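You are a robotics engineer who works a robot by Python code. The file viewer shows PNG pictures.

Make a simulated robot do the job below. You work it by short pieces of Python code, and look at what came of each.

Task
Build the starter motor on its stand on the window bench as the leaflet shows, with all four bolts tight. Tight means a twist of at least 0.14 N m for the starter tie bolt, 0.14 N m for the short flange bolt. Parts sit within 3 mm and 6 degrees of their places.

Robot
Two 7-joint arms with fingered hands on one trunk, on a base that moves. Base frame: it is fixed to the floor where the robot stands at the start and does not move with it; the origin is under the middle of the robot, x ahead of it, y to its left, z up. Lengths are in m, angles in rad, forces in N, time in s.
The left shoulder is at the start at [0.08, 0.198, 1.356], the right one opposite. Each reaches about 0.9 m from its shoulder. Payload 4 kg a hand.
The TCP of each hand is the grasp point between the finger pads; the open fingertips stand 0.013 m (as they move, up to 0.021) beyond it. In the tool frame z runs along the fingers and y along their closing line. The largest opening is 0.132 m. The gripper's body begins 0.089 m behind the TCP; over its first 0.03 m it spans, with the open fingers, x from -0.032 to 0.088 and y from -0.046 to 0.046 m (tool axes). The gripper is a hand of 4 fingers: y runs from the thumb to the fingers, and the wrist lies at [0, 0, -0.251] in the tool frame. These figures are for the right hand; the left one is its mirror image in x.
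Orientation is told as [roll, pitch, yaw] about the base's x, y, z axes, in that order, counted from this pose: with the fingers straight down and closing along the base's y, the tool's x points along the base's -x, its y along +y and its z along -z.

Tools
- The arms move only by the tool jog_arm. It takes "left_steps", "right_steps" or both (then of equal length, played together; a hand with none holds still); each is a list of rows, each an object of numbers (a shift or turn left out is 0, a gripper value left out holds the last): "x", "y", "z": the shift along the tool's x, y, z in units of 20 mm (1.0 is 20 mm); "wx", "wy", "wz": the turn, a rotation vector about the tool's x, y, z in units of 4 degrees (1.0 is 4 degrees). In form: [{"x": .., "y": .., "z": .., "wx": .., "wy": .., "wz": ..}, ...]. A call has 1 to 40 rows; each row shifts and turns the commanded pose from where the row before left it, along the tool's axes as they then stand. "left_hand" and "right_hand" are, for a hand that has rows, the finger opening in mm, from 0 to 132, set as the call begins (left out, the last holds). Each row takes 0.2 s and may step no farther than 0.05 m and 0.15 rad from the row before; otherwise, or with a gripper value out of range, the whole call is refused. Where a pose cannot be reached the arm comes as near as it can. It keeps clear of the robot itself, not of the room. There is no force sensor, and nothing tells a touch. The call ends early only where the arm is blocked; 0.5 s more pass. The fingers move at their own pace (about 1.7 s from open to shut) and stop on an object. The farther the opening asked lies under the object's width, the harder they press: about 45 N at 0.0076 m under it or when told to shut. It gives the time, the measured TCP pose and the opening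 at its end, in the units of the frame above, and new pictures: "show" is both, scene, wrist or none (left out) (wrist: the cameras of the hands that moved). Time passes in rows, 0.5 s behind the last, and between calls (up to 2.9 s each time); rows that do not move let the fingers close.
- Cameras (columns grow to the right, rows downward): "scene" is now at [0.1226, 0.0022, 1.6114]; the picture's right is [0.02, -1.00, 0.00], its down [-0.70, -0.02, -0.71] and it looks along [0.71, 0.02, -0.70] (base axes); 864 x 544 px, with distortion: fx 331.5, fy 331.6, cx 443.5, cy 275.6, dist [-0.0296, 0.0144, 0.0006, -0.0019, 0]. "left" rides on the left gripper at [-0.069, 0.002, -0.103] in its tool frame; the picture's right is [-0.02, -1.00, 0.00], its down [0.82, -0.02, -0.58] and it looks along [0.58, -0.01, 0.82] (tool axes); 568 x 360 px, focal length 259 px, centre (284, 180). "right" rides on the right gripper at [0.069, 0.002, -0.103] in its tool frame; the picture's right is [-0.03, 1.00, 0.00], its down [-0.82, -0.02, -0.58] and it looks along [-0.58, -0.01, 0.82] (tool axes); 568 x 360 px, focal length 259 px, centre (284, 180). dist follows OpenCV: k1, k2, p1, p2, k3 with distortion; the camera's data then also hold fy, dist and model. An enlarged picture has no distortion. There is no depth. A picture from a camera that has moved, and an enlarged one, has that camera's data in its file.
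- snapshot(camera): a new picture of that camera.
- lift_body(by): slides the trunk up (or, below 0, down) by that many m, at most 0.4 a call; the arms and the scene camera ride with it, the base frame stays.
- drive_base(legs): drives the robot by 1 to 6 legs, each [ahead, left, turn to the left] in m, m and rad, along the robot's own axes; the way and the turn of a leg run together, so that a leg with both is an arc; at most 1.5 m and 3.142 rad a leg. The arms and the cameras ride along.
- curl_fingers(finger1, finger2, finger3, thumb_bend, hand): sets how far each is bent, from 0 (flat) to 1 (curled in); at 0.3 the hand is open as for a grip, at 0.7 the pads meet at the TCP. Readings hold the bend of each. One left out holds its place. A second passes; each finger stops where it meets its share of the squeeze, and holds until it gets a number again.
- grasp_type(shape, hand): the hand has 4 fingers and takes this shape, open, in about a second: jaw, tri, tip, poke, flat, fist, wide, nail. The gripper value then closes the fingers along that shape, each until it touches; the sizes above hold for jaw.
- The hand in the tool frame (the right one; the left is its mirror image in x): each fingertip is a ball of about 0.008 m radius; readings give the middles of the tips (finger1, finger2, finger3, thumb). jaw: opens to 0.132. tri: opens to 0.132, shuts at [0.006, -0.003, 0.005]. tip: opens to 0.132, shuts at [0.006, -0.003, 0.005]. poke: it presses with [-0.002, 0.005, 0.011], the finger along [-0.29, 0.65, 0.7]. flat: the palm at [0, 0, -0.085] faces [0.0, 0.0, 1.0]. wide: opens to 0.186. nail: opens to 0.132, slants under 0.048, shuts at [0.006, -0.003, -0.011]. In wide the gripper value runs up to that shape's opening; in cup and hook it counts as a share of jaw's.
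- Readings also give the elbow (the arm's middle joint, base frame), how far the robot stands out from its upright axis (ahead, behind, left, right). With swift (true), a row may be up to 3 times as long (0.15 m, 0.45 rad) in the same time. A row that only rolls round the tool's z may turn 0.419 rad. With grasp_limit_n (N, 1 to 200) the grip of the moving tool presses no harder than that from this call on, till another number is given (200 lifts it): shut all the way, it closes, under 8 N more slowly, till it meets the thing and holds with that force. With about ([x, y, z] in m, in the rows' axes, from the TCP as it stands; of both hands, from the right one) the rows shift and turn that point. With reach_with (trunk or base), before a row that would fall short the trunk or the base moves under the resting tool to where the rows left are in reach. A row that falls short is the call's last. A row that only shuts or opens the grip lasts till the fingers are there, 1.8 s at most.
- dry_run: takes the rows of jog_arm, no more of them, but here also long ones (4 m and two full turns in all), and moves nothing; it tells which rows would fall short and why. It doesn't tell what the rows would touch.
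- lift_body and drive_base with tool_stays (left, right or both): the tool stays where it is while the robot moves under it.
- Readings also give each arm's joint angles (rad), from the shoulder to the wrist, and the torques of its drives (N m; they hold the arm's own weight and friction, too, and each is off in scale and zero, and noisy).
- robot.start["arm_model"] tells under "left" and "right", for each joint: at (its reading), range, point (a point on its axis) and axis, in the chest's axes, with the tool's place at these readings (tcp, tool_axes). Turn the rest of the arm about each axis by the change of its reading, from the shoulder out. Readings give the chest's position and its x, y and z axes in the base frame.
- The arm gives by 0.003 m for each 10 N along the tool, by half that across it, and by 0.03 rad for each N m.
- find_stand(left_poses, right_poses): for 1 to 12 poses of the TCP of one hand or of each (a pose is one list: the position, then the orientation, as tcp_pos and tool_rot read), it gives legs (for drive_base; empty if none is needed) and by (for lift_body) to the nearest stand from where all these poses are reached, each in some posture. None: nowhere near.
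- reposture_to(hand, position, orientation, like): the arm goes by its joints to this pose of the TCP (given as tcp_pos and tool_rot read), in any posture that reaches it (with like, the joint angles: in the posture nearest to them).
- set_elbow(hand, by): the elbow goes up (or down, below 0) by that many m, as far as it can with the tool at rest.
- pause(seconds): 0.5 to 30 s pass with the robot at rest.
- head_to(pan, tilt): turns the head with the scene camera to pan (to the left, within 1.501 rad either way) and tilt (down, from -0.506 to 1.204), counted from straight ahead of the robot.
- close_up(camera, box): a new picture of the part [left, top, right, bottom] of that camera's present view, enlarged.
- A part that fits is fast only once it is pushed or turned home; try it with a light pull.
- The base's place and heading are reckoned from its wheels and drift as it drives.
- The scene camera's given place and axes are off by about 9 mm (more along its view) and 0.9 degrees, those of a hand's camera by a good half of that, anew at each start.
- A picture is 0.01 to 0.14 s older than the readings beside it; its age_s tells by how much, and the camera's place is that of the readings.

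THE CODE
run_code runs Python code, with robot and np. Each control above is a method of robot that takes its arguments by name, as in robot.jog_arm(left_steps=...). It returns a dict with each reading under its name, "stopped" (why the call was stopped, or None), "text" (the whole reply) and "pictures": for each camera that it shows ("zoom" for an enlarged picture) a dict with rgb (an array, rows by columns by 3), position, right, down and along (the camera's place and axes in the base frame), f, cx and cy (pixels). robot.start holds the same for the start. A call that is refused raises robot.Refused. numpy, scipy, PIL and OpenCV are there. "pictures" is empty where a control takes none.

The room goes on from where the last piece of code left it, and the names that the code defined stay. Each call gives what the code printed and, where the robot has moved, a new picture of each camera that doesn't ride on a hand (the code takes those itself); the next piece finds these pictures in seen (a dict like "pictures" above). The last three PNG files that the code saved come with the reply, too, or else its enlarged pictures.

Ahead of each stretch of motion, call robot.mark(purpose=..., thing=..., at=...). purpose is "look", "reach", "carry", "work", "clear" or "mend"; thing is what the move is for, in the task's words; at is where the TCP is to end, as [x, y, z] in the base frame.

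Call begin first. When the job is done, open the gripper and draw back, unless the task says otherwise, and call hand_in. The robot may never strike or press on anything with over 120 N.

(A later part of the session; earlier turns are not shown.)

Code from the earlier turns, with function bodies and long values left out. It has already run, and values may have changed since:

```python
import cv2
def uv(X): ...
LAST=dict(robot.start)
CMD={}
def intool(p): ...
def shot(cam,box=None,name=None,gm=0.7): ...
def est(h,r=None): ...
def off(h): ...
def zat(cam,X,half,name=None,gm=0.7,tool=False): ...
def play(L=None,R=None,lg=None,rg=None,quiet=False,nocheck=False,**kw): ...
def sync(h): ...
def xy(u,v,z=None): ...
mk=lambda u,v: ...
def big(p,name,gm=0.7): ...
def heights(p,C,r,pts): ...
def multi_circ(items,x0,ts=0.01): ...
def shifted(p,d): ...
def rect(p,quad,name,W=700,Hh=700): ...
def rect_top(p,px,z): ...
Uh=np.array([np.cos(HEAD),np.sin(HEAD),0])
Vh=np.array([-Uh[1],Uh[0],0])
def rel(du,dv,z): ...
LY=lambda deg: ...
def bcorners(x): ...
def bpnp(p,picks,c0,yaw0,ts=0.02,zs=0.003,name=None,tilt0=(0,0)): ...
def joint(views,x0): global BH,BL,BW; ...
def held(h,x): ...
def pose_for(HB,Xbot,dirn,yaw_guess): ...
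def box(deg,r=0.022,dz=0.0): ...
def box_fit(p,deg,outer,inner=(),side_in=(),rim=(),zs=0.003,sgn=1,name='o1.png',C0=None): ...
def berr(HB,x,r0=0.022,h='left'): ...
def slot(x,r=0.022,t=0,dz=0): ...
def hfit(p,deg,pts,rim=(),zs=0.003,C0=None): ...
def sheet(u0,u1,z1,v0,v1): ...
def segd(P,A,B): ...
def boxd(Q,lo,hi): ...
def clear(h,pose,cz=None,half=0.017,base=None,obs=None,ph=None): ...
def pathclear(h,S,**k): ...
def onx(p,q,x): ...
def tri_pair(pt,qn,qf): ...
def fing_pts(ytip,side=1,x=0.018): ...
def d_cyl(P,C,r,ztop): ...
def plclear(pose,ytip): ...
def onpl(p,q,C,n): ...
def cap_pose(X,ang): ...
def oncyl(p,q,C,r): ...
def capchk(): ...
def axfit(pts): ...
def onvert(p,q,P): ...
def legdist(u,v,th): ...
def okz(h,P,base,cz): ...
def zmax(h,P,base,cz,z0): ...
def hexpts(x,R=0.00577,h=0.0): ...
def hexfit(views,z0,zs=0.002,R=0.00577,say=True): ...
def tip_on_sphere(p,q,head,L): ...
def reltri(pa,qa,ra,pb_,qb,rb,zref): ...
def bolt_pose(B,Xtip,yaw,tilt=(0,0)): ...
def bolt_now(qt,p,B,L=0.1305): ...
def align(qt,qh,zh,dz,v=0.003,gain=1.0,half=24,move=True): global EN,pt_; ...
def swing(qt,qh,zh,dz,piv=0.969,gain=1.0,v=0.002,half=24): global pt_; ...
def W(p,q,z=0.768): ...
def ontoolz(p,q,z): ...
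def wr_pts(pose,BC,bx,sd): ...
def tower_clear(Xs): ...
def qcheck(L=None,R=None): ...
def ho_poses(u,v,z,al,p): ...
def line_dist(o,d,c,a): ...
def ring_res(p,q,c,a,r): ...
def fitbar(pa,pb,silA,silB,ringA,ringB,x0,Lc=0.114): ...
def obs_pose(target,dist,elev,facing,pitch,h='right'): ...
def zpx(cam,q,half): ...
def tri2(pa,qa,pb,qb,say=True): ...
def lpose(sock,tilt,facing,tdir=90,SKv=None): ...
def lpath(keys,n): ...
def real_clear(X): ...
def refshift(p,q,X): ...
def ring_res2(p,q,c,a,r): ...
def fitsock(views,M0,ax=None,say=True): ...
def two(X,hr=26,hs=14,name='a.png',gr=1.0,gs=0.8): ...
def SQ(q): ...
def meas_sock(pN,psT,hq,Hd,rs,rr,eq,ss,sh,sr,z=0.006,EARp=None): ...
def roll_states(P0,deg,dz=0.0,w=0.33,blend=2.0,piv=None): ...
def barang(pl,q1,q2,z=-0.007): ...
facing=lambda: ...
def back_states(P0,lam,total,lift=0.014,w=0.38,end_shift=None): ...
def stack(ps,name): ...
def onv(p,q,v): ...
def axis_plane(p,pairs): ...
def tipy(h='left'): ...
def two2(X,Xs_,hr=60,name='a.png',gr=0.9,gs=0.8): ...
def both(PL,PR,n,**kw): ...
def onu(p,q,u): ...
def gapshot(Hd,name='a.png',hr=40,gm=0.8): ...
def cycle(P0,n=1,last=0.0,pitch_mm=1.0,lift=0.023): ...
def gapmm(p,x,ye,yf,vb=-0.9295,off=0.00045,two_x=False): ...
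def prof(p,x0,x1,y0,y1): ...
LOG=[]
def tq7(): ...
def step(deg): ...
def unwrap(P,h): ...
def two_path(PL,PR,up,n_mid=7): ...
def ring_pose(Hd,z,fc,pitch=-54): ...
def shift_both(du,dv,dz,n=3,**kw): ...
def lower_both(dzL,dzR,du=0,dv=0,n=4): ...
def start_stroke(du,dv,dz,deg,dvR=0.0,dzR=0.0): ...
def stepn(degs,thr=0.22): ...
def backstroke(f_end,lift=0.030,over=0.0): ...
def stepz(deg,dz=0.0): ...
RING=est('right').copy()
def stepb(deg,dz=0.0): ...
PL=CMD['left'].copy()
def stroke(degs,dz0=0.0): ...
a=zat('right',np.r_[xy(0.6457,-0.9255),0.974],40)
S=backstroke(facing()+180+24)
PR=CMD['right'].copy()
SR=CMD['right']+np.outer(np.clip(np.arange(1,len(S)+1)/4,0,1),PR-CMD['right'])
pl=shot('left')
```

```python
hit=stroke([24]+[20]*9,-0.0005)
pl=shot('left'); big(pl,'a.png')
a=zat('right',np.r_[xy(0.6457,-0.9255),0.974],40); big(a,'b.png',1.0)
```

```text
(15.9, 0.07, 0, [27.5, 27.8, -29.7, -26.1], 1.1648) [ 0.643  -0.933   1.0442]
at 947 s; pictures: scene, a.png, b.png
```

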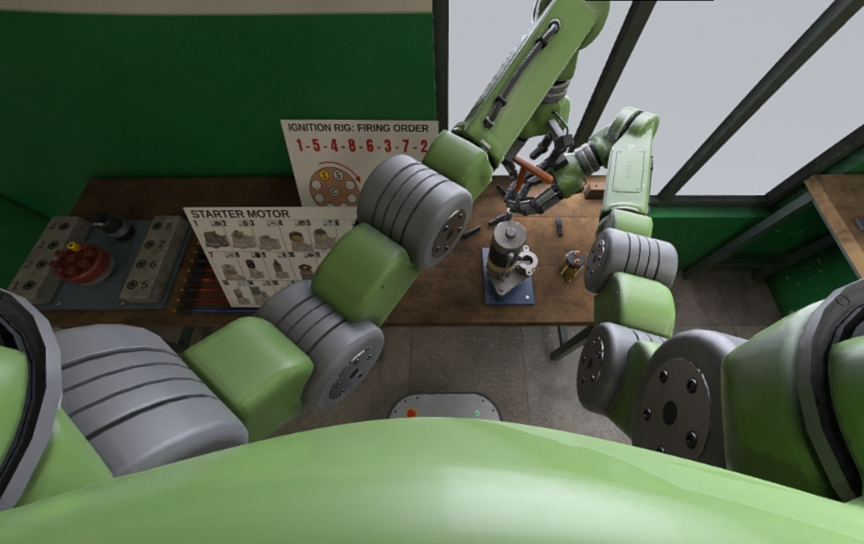

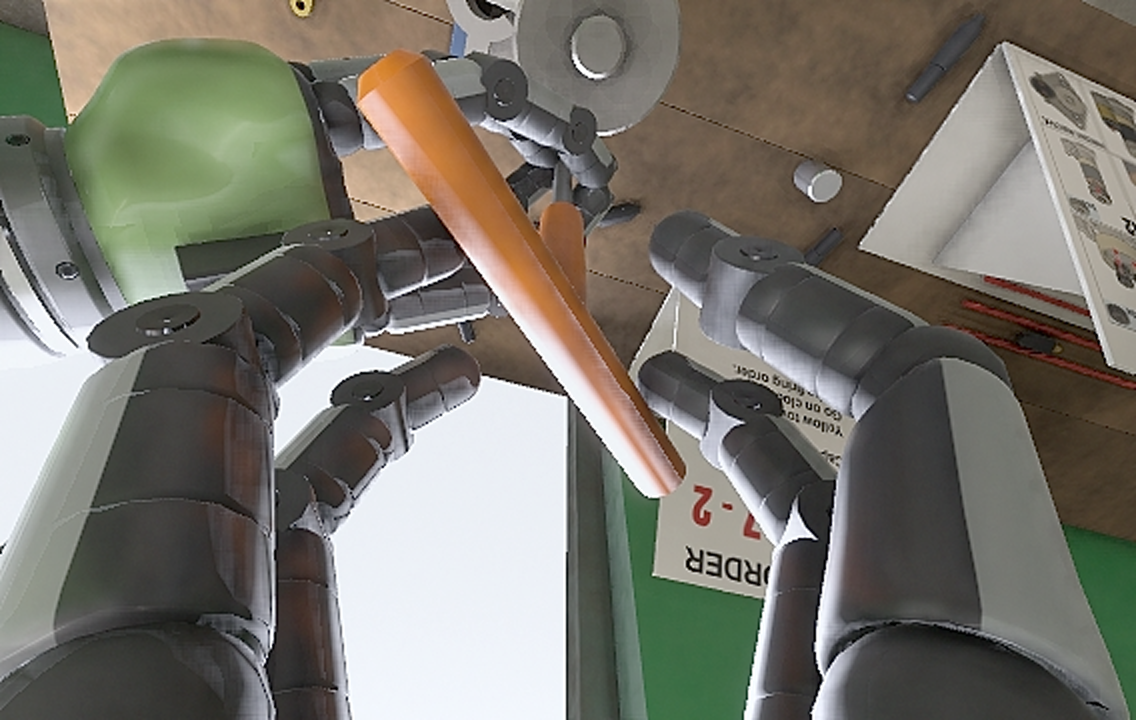

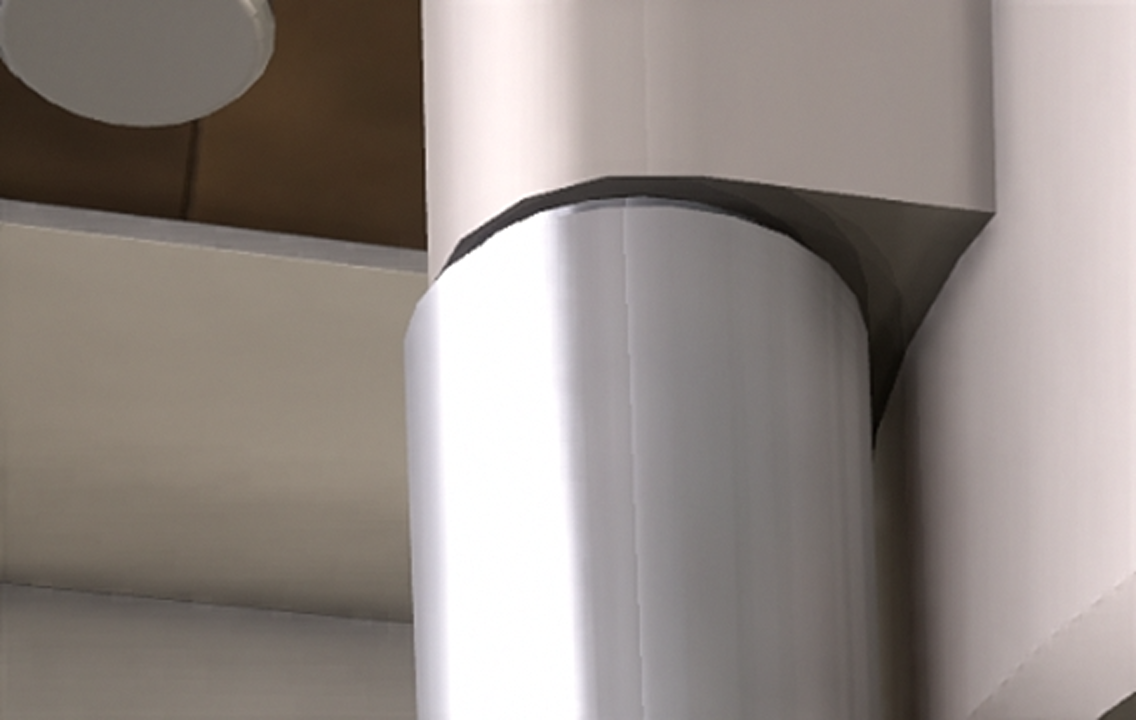

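```python
def stepb(deg,dz=0.0):
    P=CMD['left'].copy(); P[5]-=np.radians(deg); P[2]+=dz
    play(L=np.array([P]),R=np.array([CMD['right']]),quiet=True,nocheck=True,swift=True)
    LOG.append((round(float(facing()),1),tq7(),round(off('left')[5]*1000),tipy(),round(float(est('left')[2]),4))); print(LOG[-1],uv(est('right')[:3]))
    return abs(LOG[-1][1]-0.04)>0.14 or max(abs(np.array(LOG[-1][3])))>31
hit=stroke([20]*9)
pl=shot('left'); big(pl,'a.png')
a=zat('right',np.r_[xy(0.6457,-0.9255),0.974],40); big(a,'b.png',1.0)
```

```text
(-4.1, 0.08, 1, [27.5, 27.8, -27.7, -26.1], 1.1654) [ 0.6425 -0.933   1.0439]
(-24.1, 0.12, -1, [27.5, 27.8, -27.7, -26.1], 1.1647) [ 0.6426 -0.933   1.0438]
(-44.1, -0.01, 0, [27.5, 27.8, -27.7, -26.1], 1.1645) [ 0.6428 -0.9323  1.0441]
(-64.3, 0.07, -3, [27.5, 27.8, -27.7, -26.1], 1.165) [ 0.6429 -0.9327  1.0445]
(-84.2, 0.08, -2, [27.5, 27.8, -27.7, -26.1], 1.1645) [ 0.6432 -0.9328  1.044 ]
(-104.0, 0.03, 2, [27.5, 27.8, -27.7, -26.1], 1.1648) [ 0.6435 -0.9335  1.0447]
(-124.1, 0.04, -1, [27.5, 27.8, -27.7, -26.1], 1.1648) [ 0.6436 -0.9329  1.0447]
(-144.1, 0.04, 0, [27.4, 27.8, -28.8, -26.1], 1.1647) [ 0.6439 -0.9327  1.0448]
(-164.2, 0.01, -1, [27.4, 27.8, -28.8, -26.1], 1.1683) [ 0.6445 -0.9335  1.0474]
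at 954 s; pictures: scene, a.png, b.png
```

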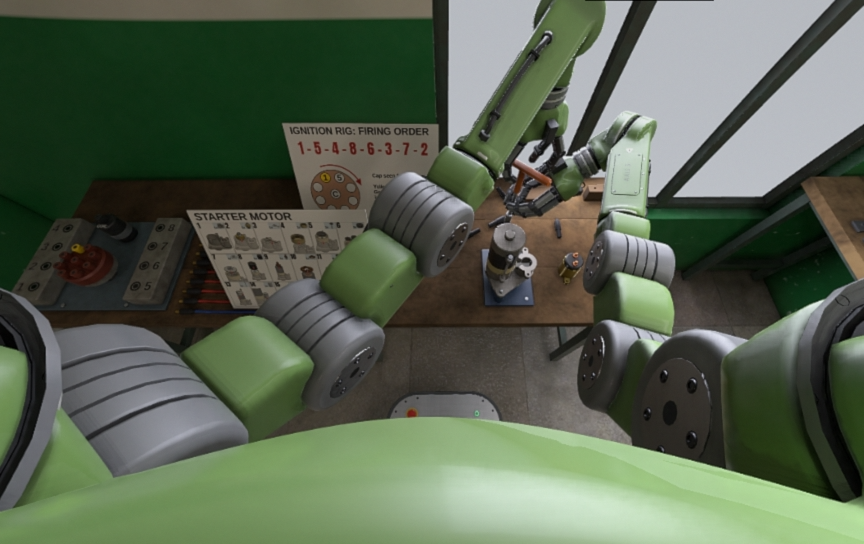

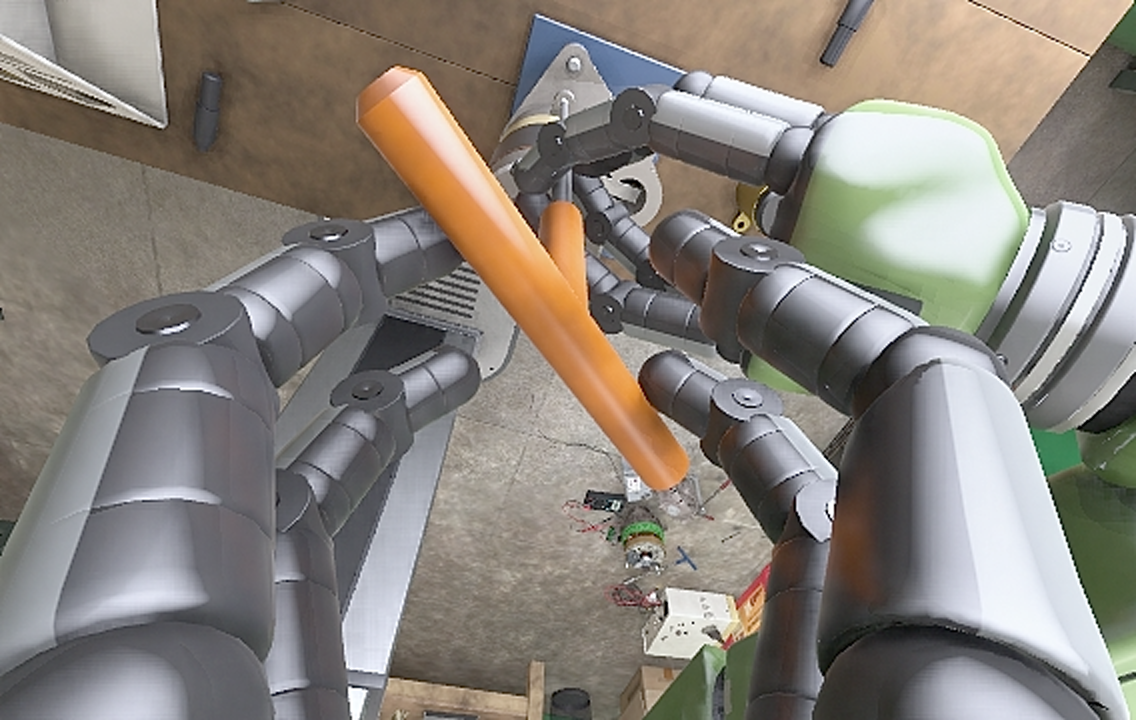

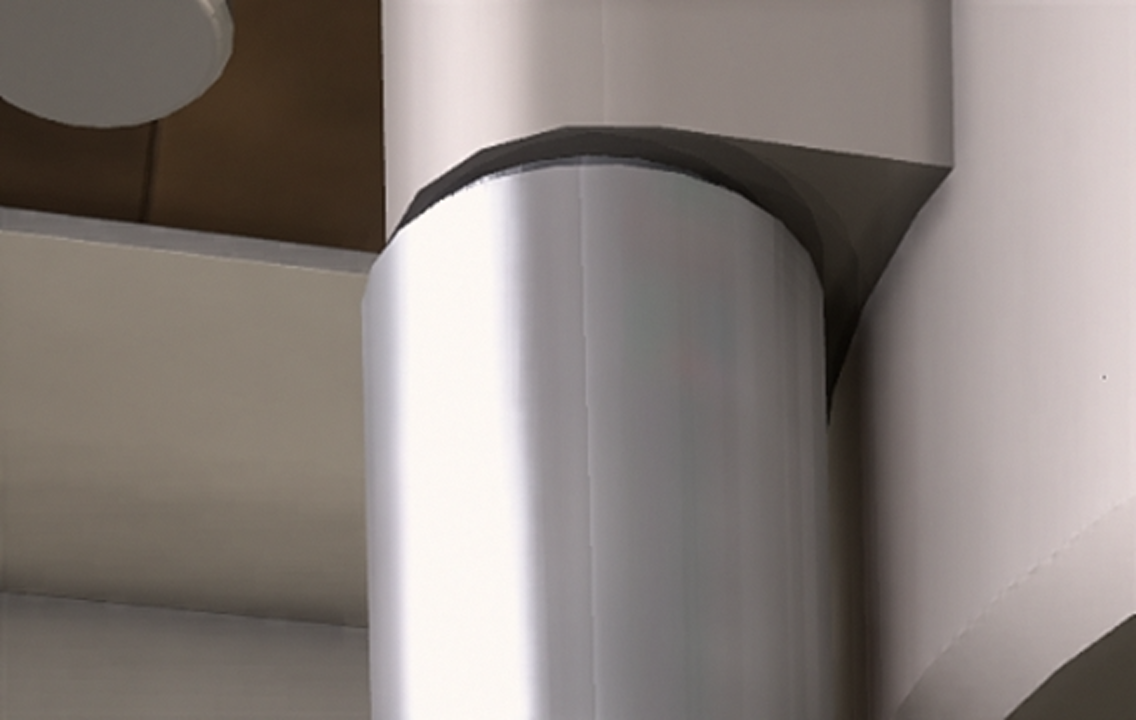

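```python
b=zat('scene',np.r_[xy(0.597,-0.9255),0.965],36); big(b,'a.png',0.7)
c=zpx('left',(560,110),47); big(c,'b.png',0.8)
d=shot('right',[250,0,480,146]); big(d,'c.png',1.2)
```

```text
at 954 s; pictures: a.png, b.png, c.png
```

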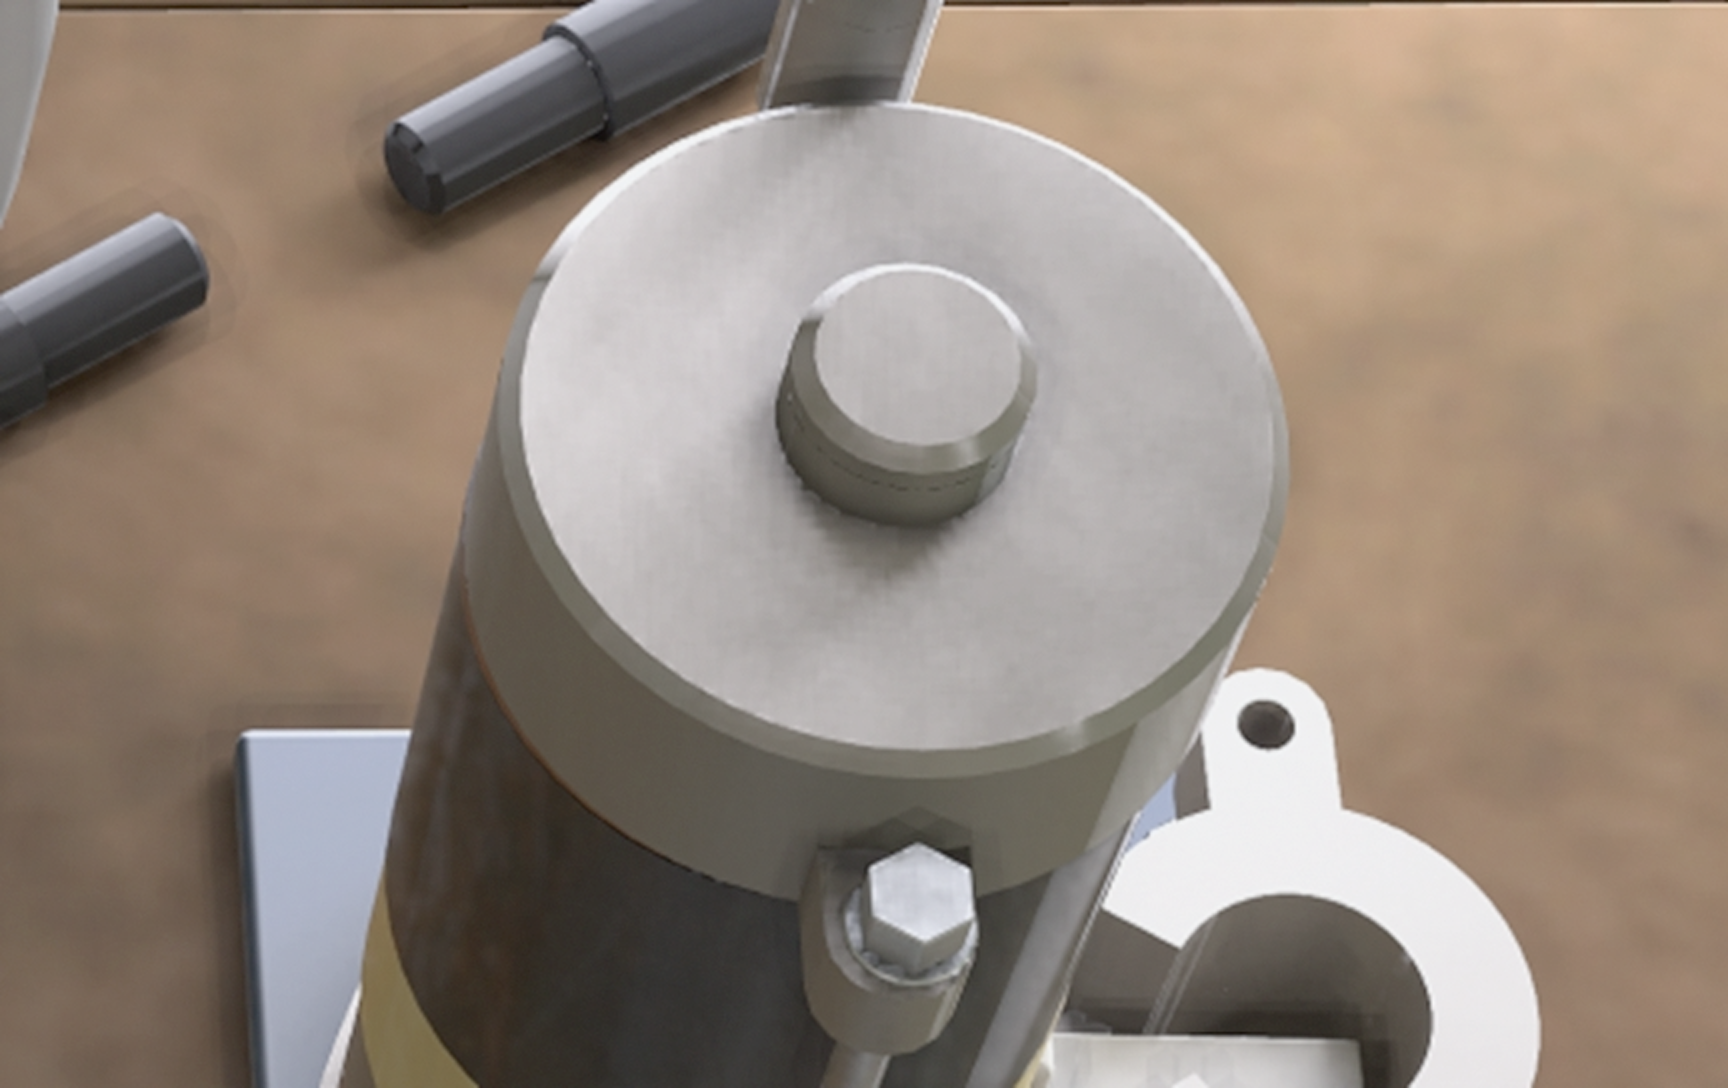

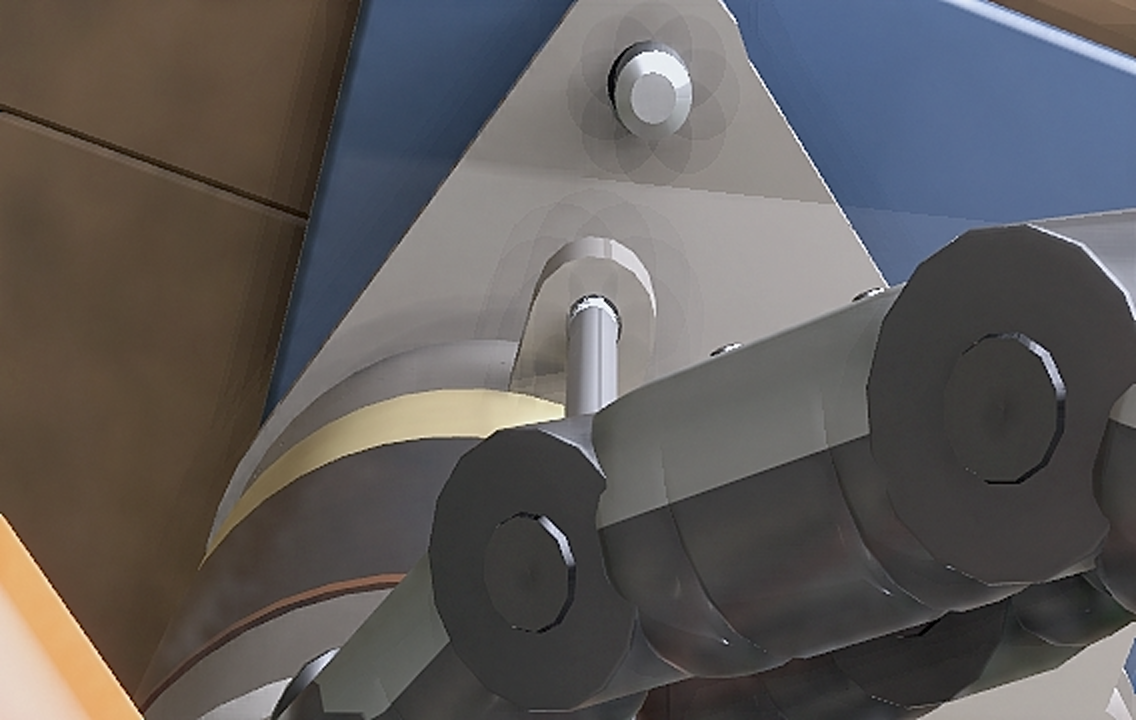

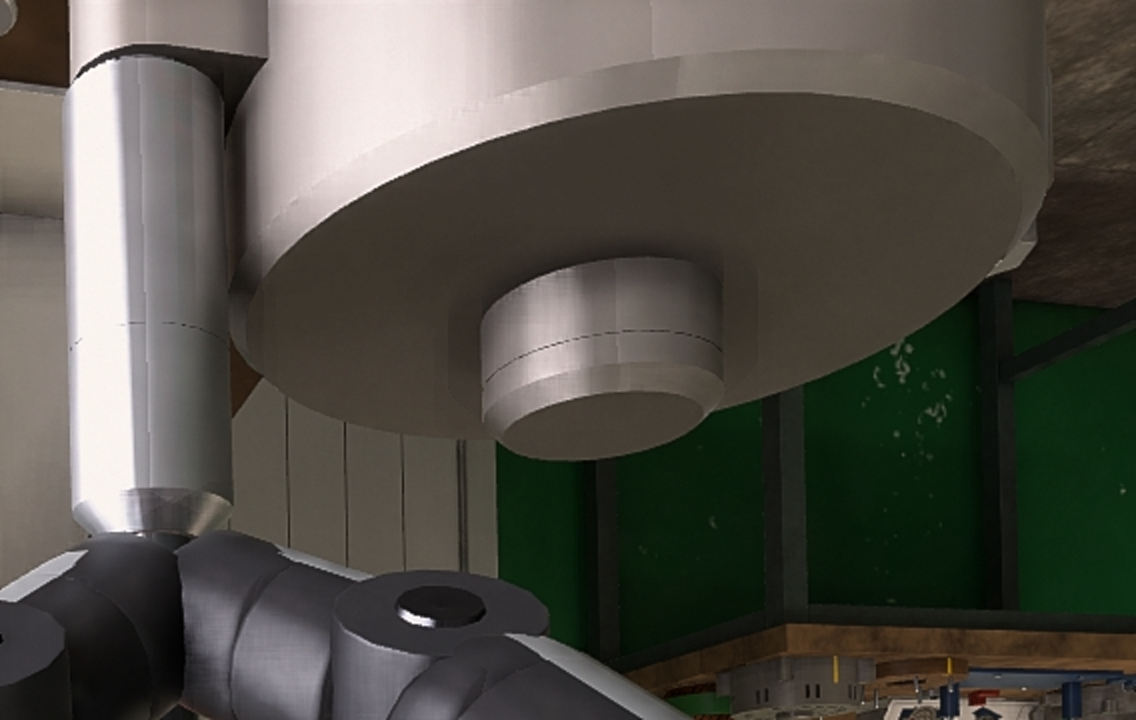

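```python
c=zpx('left',(520,152),22); big(c,'b.png',0.7)
b=zat('scene',np.r_[xy(0.575,-0.895),0.962],16); big(b,'a.png',0.6)
```

```text
at 954 s; pictures: b.png, a.png
```

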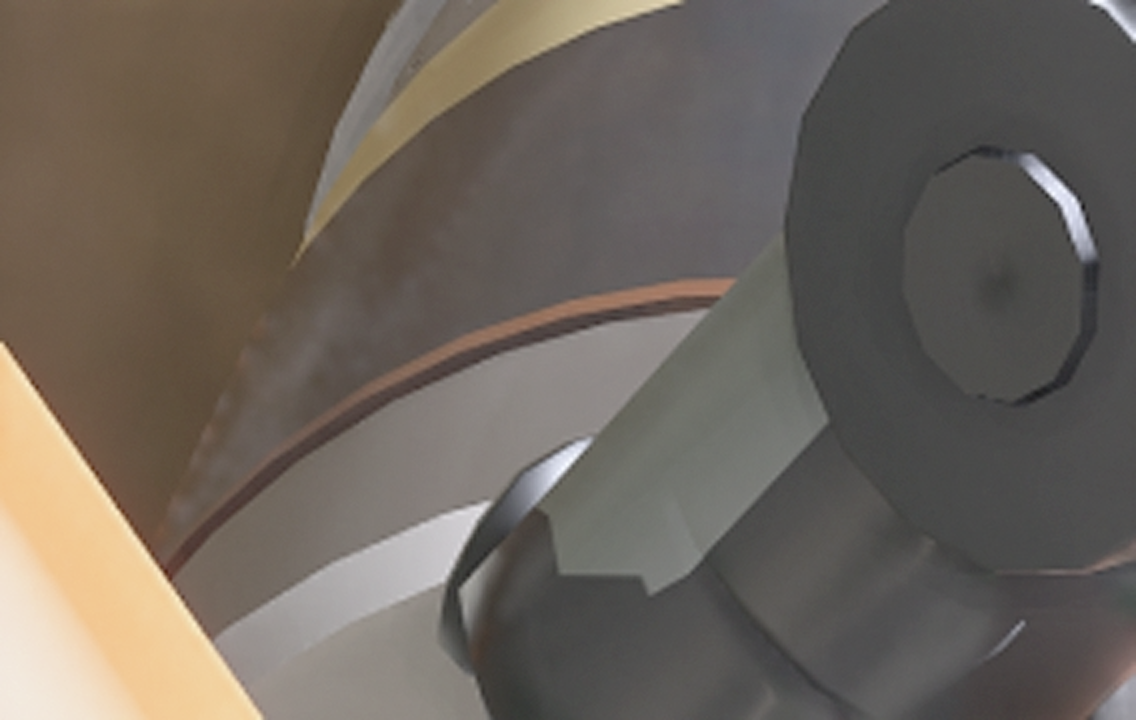

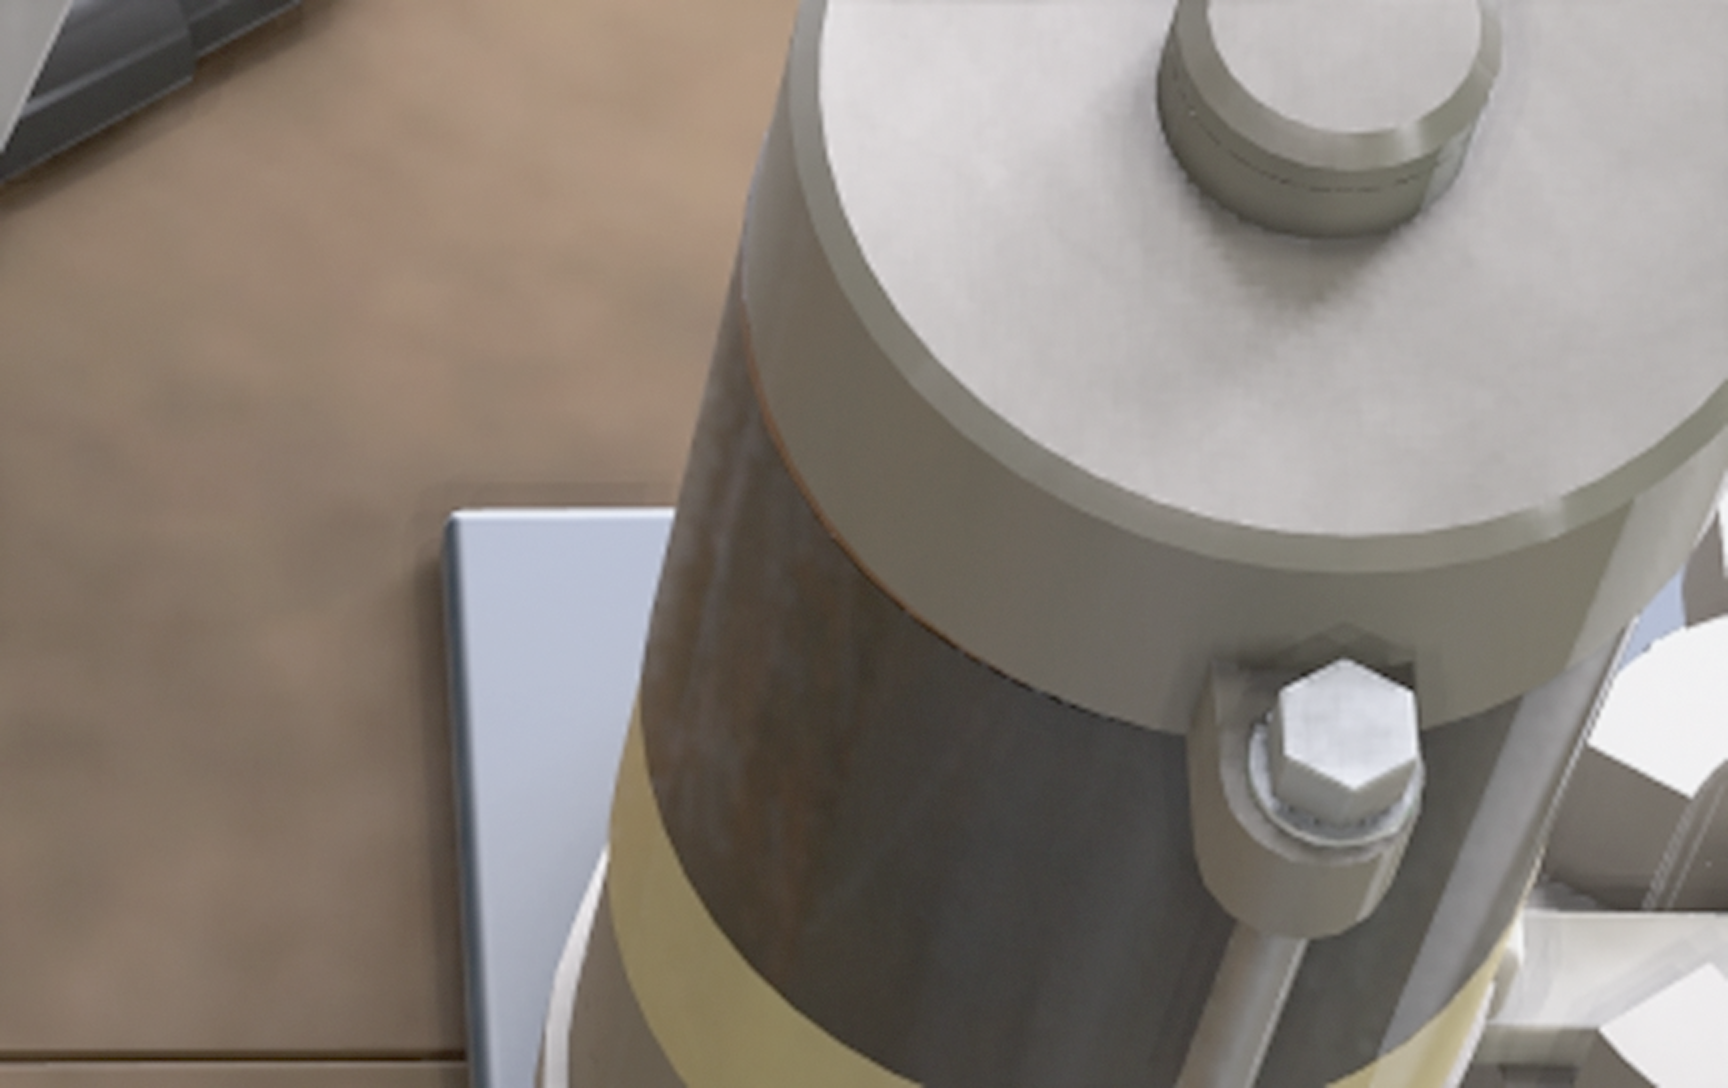

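```python
def back(dz=0.0,dR=(0,0,0)):
    S=backstroke(facing()+180+24); S[:,2]+=np.linspace(0,dz,len(S)); PR=CMD['right'].copy(); PR[:3]+=(dR[0]*Uh+dR[1]*Vh+[0,0,dR[2]])*1e-3
    SR=CMD['right']+np.outer(np.clip(np.arange(1,len(S)+1)/4,0,1),PR-CMD['right'])
    play(L=S,R=SR,swift=True,quiet=True)
    print('back',round(facing(),1),uv(est('left')[:3]),uv(est('right')[:3]),tipy(),tq7())
def autobar(pl,z=0.002):
    im=pl['rgb'].astype(float); r,g,b=im[...,0],im[...,1],im[...,2]
    m=((r>170)&(r-b>95)&(g>70)&(g<190)&(r-g>55)).astype(np.uint8); m[:,:150]=0; m[:,420:]=0
    n,lab,st,_=cv2.connectedComponentsWithStats(m); k=1+np.argmax(st[1:,4]); ys,xs=np.nonzero(lab==k)
    p=intool(pl); P=np.array([ontoolz(p,(2*x+0.5,2*y+0.5),z)[:2] for x,y in zip(xs[::7],ys[::7])]); c=P.mean(0); w,v=np.linalg.eigh(np.cov((P-c).T)); d=v[:,1]
    return round((np.degrees(np.arctan2(d[1],d[0]))+90)%180-90,1),np.round(c*1000,1)
back(-0.0005)
pl=shot('left'); big(pl,'a.png'); ang,c=autobar(pl); print(ang,c)
if -25<ang<15:
    hit=stroke([24]+[20]*9)
    pl=shot('left'); big(pl,'a.png'); print(autobar(pl))
    a=zat('right',np.r_[xy(0.6457,-0.9255),0.974],40); big(a,'b.png',1.0)
```

```text
back 39.7 [ 0.6436 -0.9296  1.1646] [ 0.6426 -0.9337  1.0456] [28.2, 27.8, -28.1, -26.1] -0.02
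-12.6 [-42.1   4.6]
(15.9, 0.03, 0, [28.2, 27.8, -28.7, -26.1], 1.1643) [ 0.6436 -0.9325  1.0449]
(-3.9, -0.01, 3, [29.3, 27.8, -29.2, -26.1], 1.1627) [ 0.6438 -0.9324  1.0428]
(-24.0, -0.06, 3, [28.0, 27.8, -29.2, -26.1], 1.163) [ 0.6443 -0.9332  1.0423]
(-43.9, -0.14, 3, [27.9, 27.8, -28.4, -26.1], 1.1632) [ 0.6436 -0.9329  1.0437]
(np.float64(-36.1), array([5.3, 4.9]))
at 962 s; pictures: scene, a.png, b.png
```

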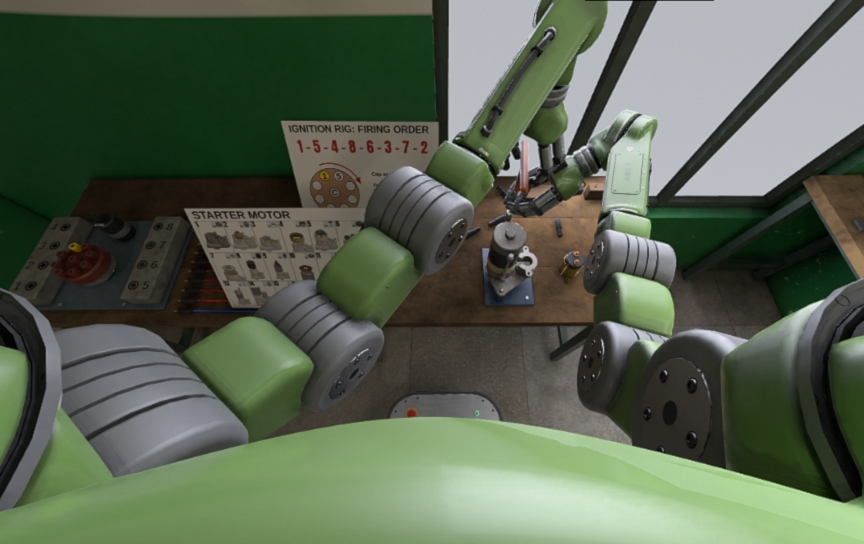

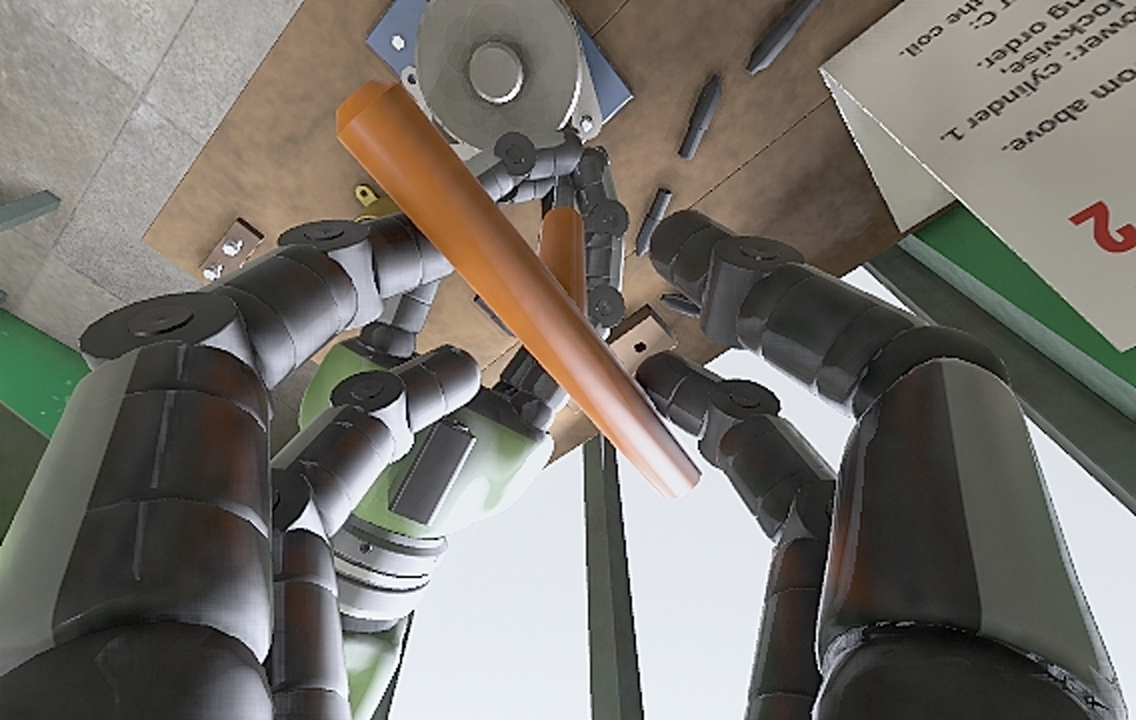

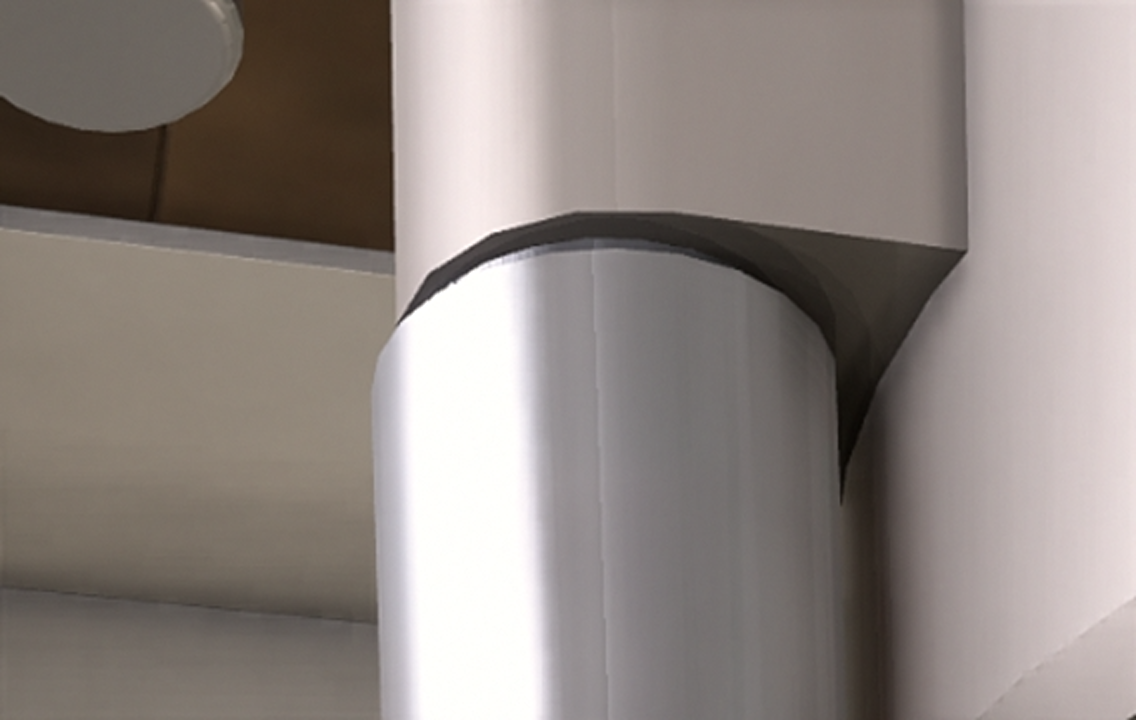

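```python
for i in range(6):
    stepb(12)
    if LOG[-1][1]<-0.27 or max(abs(np.array(LOG[-1][3])))>33: break
pl=shot('left'); big(pl,'a.png'); print(autobar(pl), LAST['left_fingertips'], LAST['left_joint torques'])
a=zat('right',np.r_[xy(0.6457,-0.9255),0.974],40); big(a,'b.png',1.0)
```

```text
(-56.1, -0.11, 0, [27.9, 27.8, -27.6, -26.1], 1.1625) [ 0.6427 -0.9321  1.042 ]
(-68.0, -0.19, 3, [27.9, 27.8, -27.6, -26.1], 1.1629) [ 0.6431 -0.9328  1.0421]
(-80.0, -0.11, 1, [27.5, 27.8, -27.2, -26.1], 1.1622) [ 0.6427 -0.9328  1.0412]
(-92.1, -0.24, -1, [27.8, 27.8, -27.2, -26.1], 1.1632) [ 0.6429 -0.9331  1.0422]
(-104.0, -0.25, 2, [27.8, 27.8, -27.2, -26.1], 1.1639) [ 0.6435 -0.9329  1.0431]
(-116.0, -0.14, 2, [27.8, 27.8, -27.2, -26.1], 1.1644) [ 0.6434 -0.933   1.0431]
(np.float64(-38.5), array([ 38.7, -23.7])) [[-0.0185, 0.0278, 0.0051], [0.0175, 0.0278, 0.0053], [0.0179, -0.0272, 0.0053], [-0.0193, -0.0261, 0.0049]] [0.09, 21.15, 16.82, 7.62, 0.2, 0.02, -0.14]
at 966 s; pictures: scene, a.png, b.png
```

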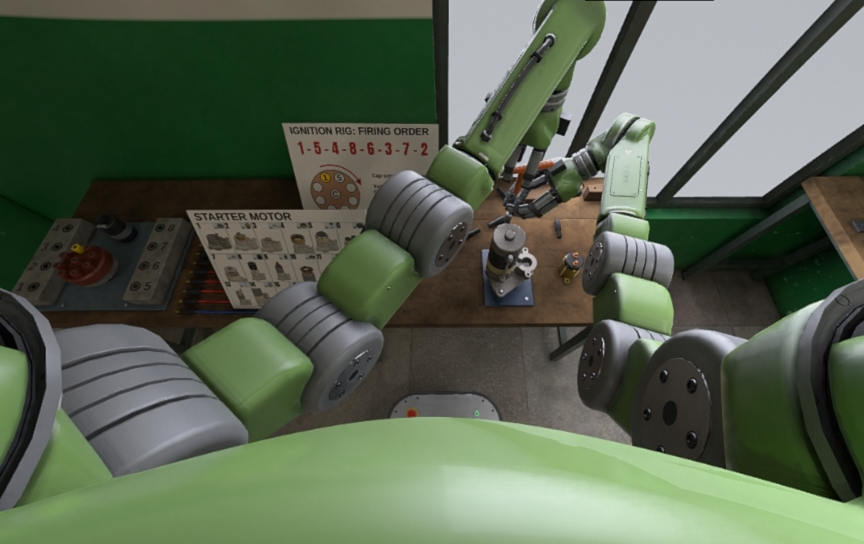

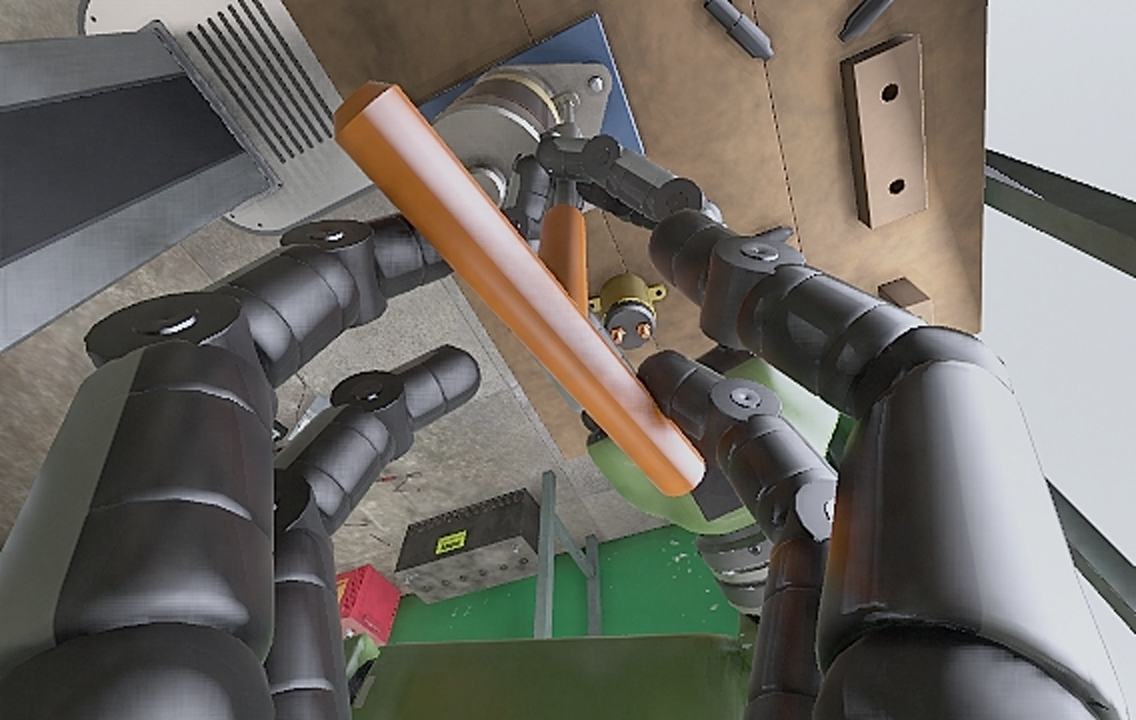

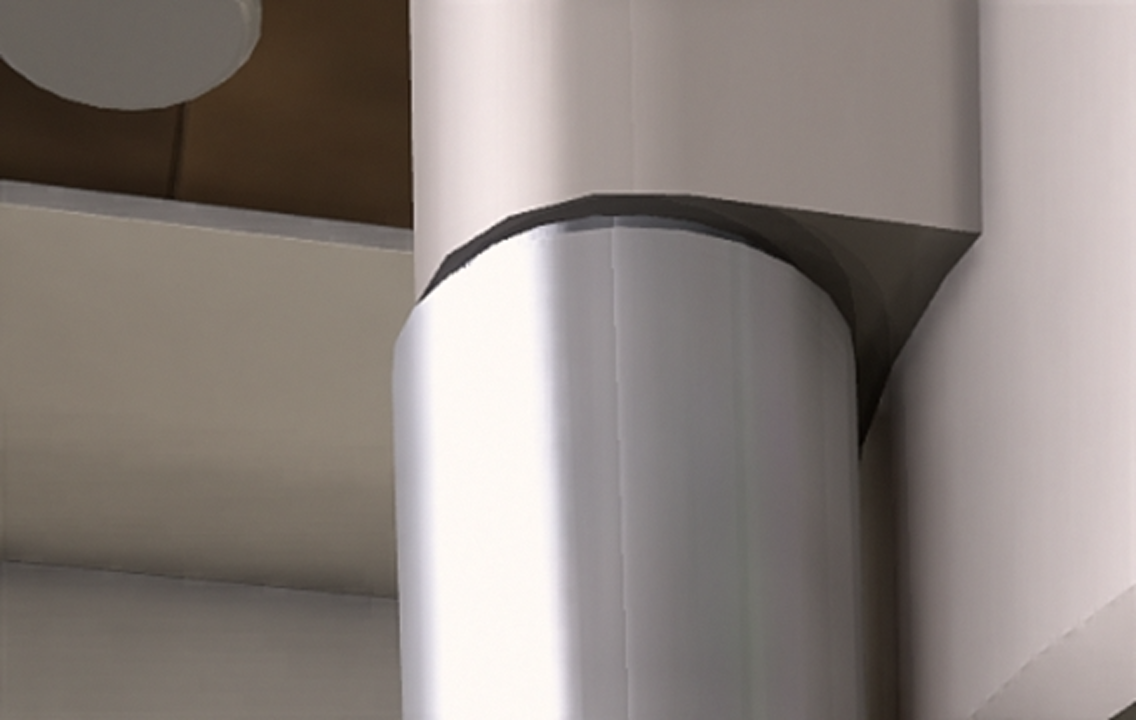

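```python
vals=[]
for i in range(6):
    r=robot.snapshot(camera='left'); vals.append((r.get('t'),r.get('left_joint torques')))
print(vals)
base=[l[1] for l in LOG if True]
print(np.round(base,2))
c=zpx('left',(520,110),40); big(c,'b.png',0.7)
```

```text
[(None, None), (None, None), (None, None), (None, None), (None, None), (None, None)]
[ 0.07  0.02  0.05  0.04 -0.04  0.01  0.05  0.08  0.04  0.02  0.05 -0.02  0.01  0.07  0.07  0.05  0.08  0.04  0.07  0.06 -0.01 -0.01  0.1   0.01  0.07  0.08
  0.12 -0.01  0.07  0.08  0.03  0.04  0.04  0.01  0.03 -0.01 -0.06 -0.14 -0.11 -0.19 -0.11 -0.24 -0.25 -0.14]
at 966 s; pictures: b.png
```

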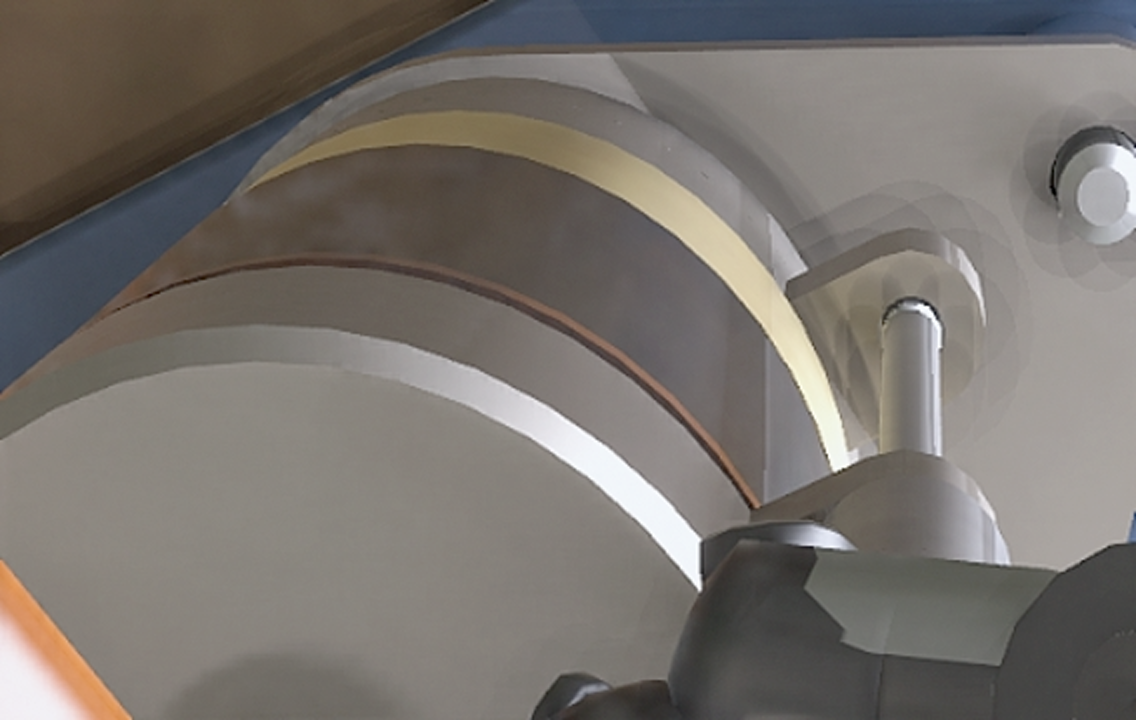

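```python
for i in range(3):
    stepb(12)
    if LOG[-1][1]<-0.33 or max(abs(np.array(LOG[-1][3])))>33: break
pl=shot('left'); big(pl,'a.png'); print(LAST['left_fingertips'], LAST['left_joint torques'])
b=zat('scene',np.r_[xy(0.5485,-0.9255),0.98],14); big(b,'b.png',0.8)
```

```text
(-127.8, -0.16, 5, [27.8, 27.8, -27.2, -26.1], 1.1634) [ 0.6434 -0.933   1.0431]
(-140.1, -0.26, 1, [27.8, 27.8, -27.2, -26.1], 1.1638) [ 0.6434 -0.933   1.0431]
(-151.9, -0.19, 4, [29.0, 27.8, -27.2, -26.1], 1.1642) [ 0.6436 -0.933   1.0431]
[[-0.0185, 0.029, 0.0054], [0.0175, 0.0278, 0.0053], [0.0179, -0.0272, 0.0053], [-0.0193, -0.0261, 0.0049]] [-0.37, 21.33, 16.53, 7.59, 0.2, 0.07, -0.19]
at 968 s; pictures: scene, a.png, b.png
```

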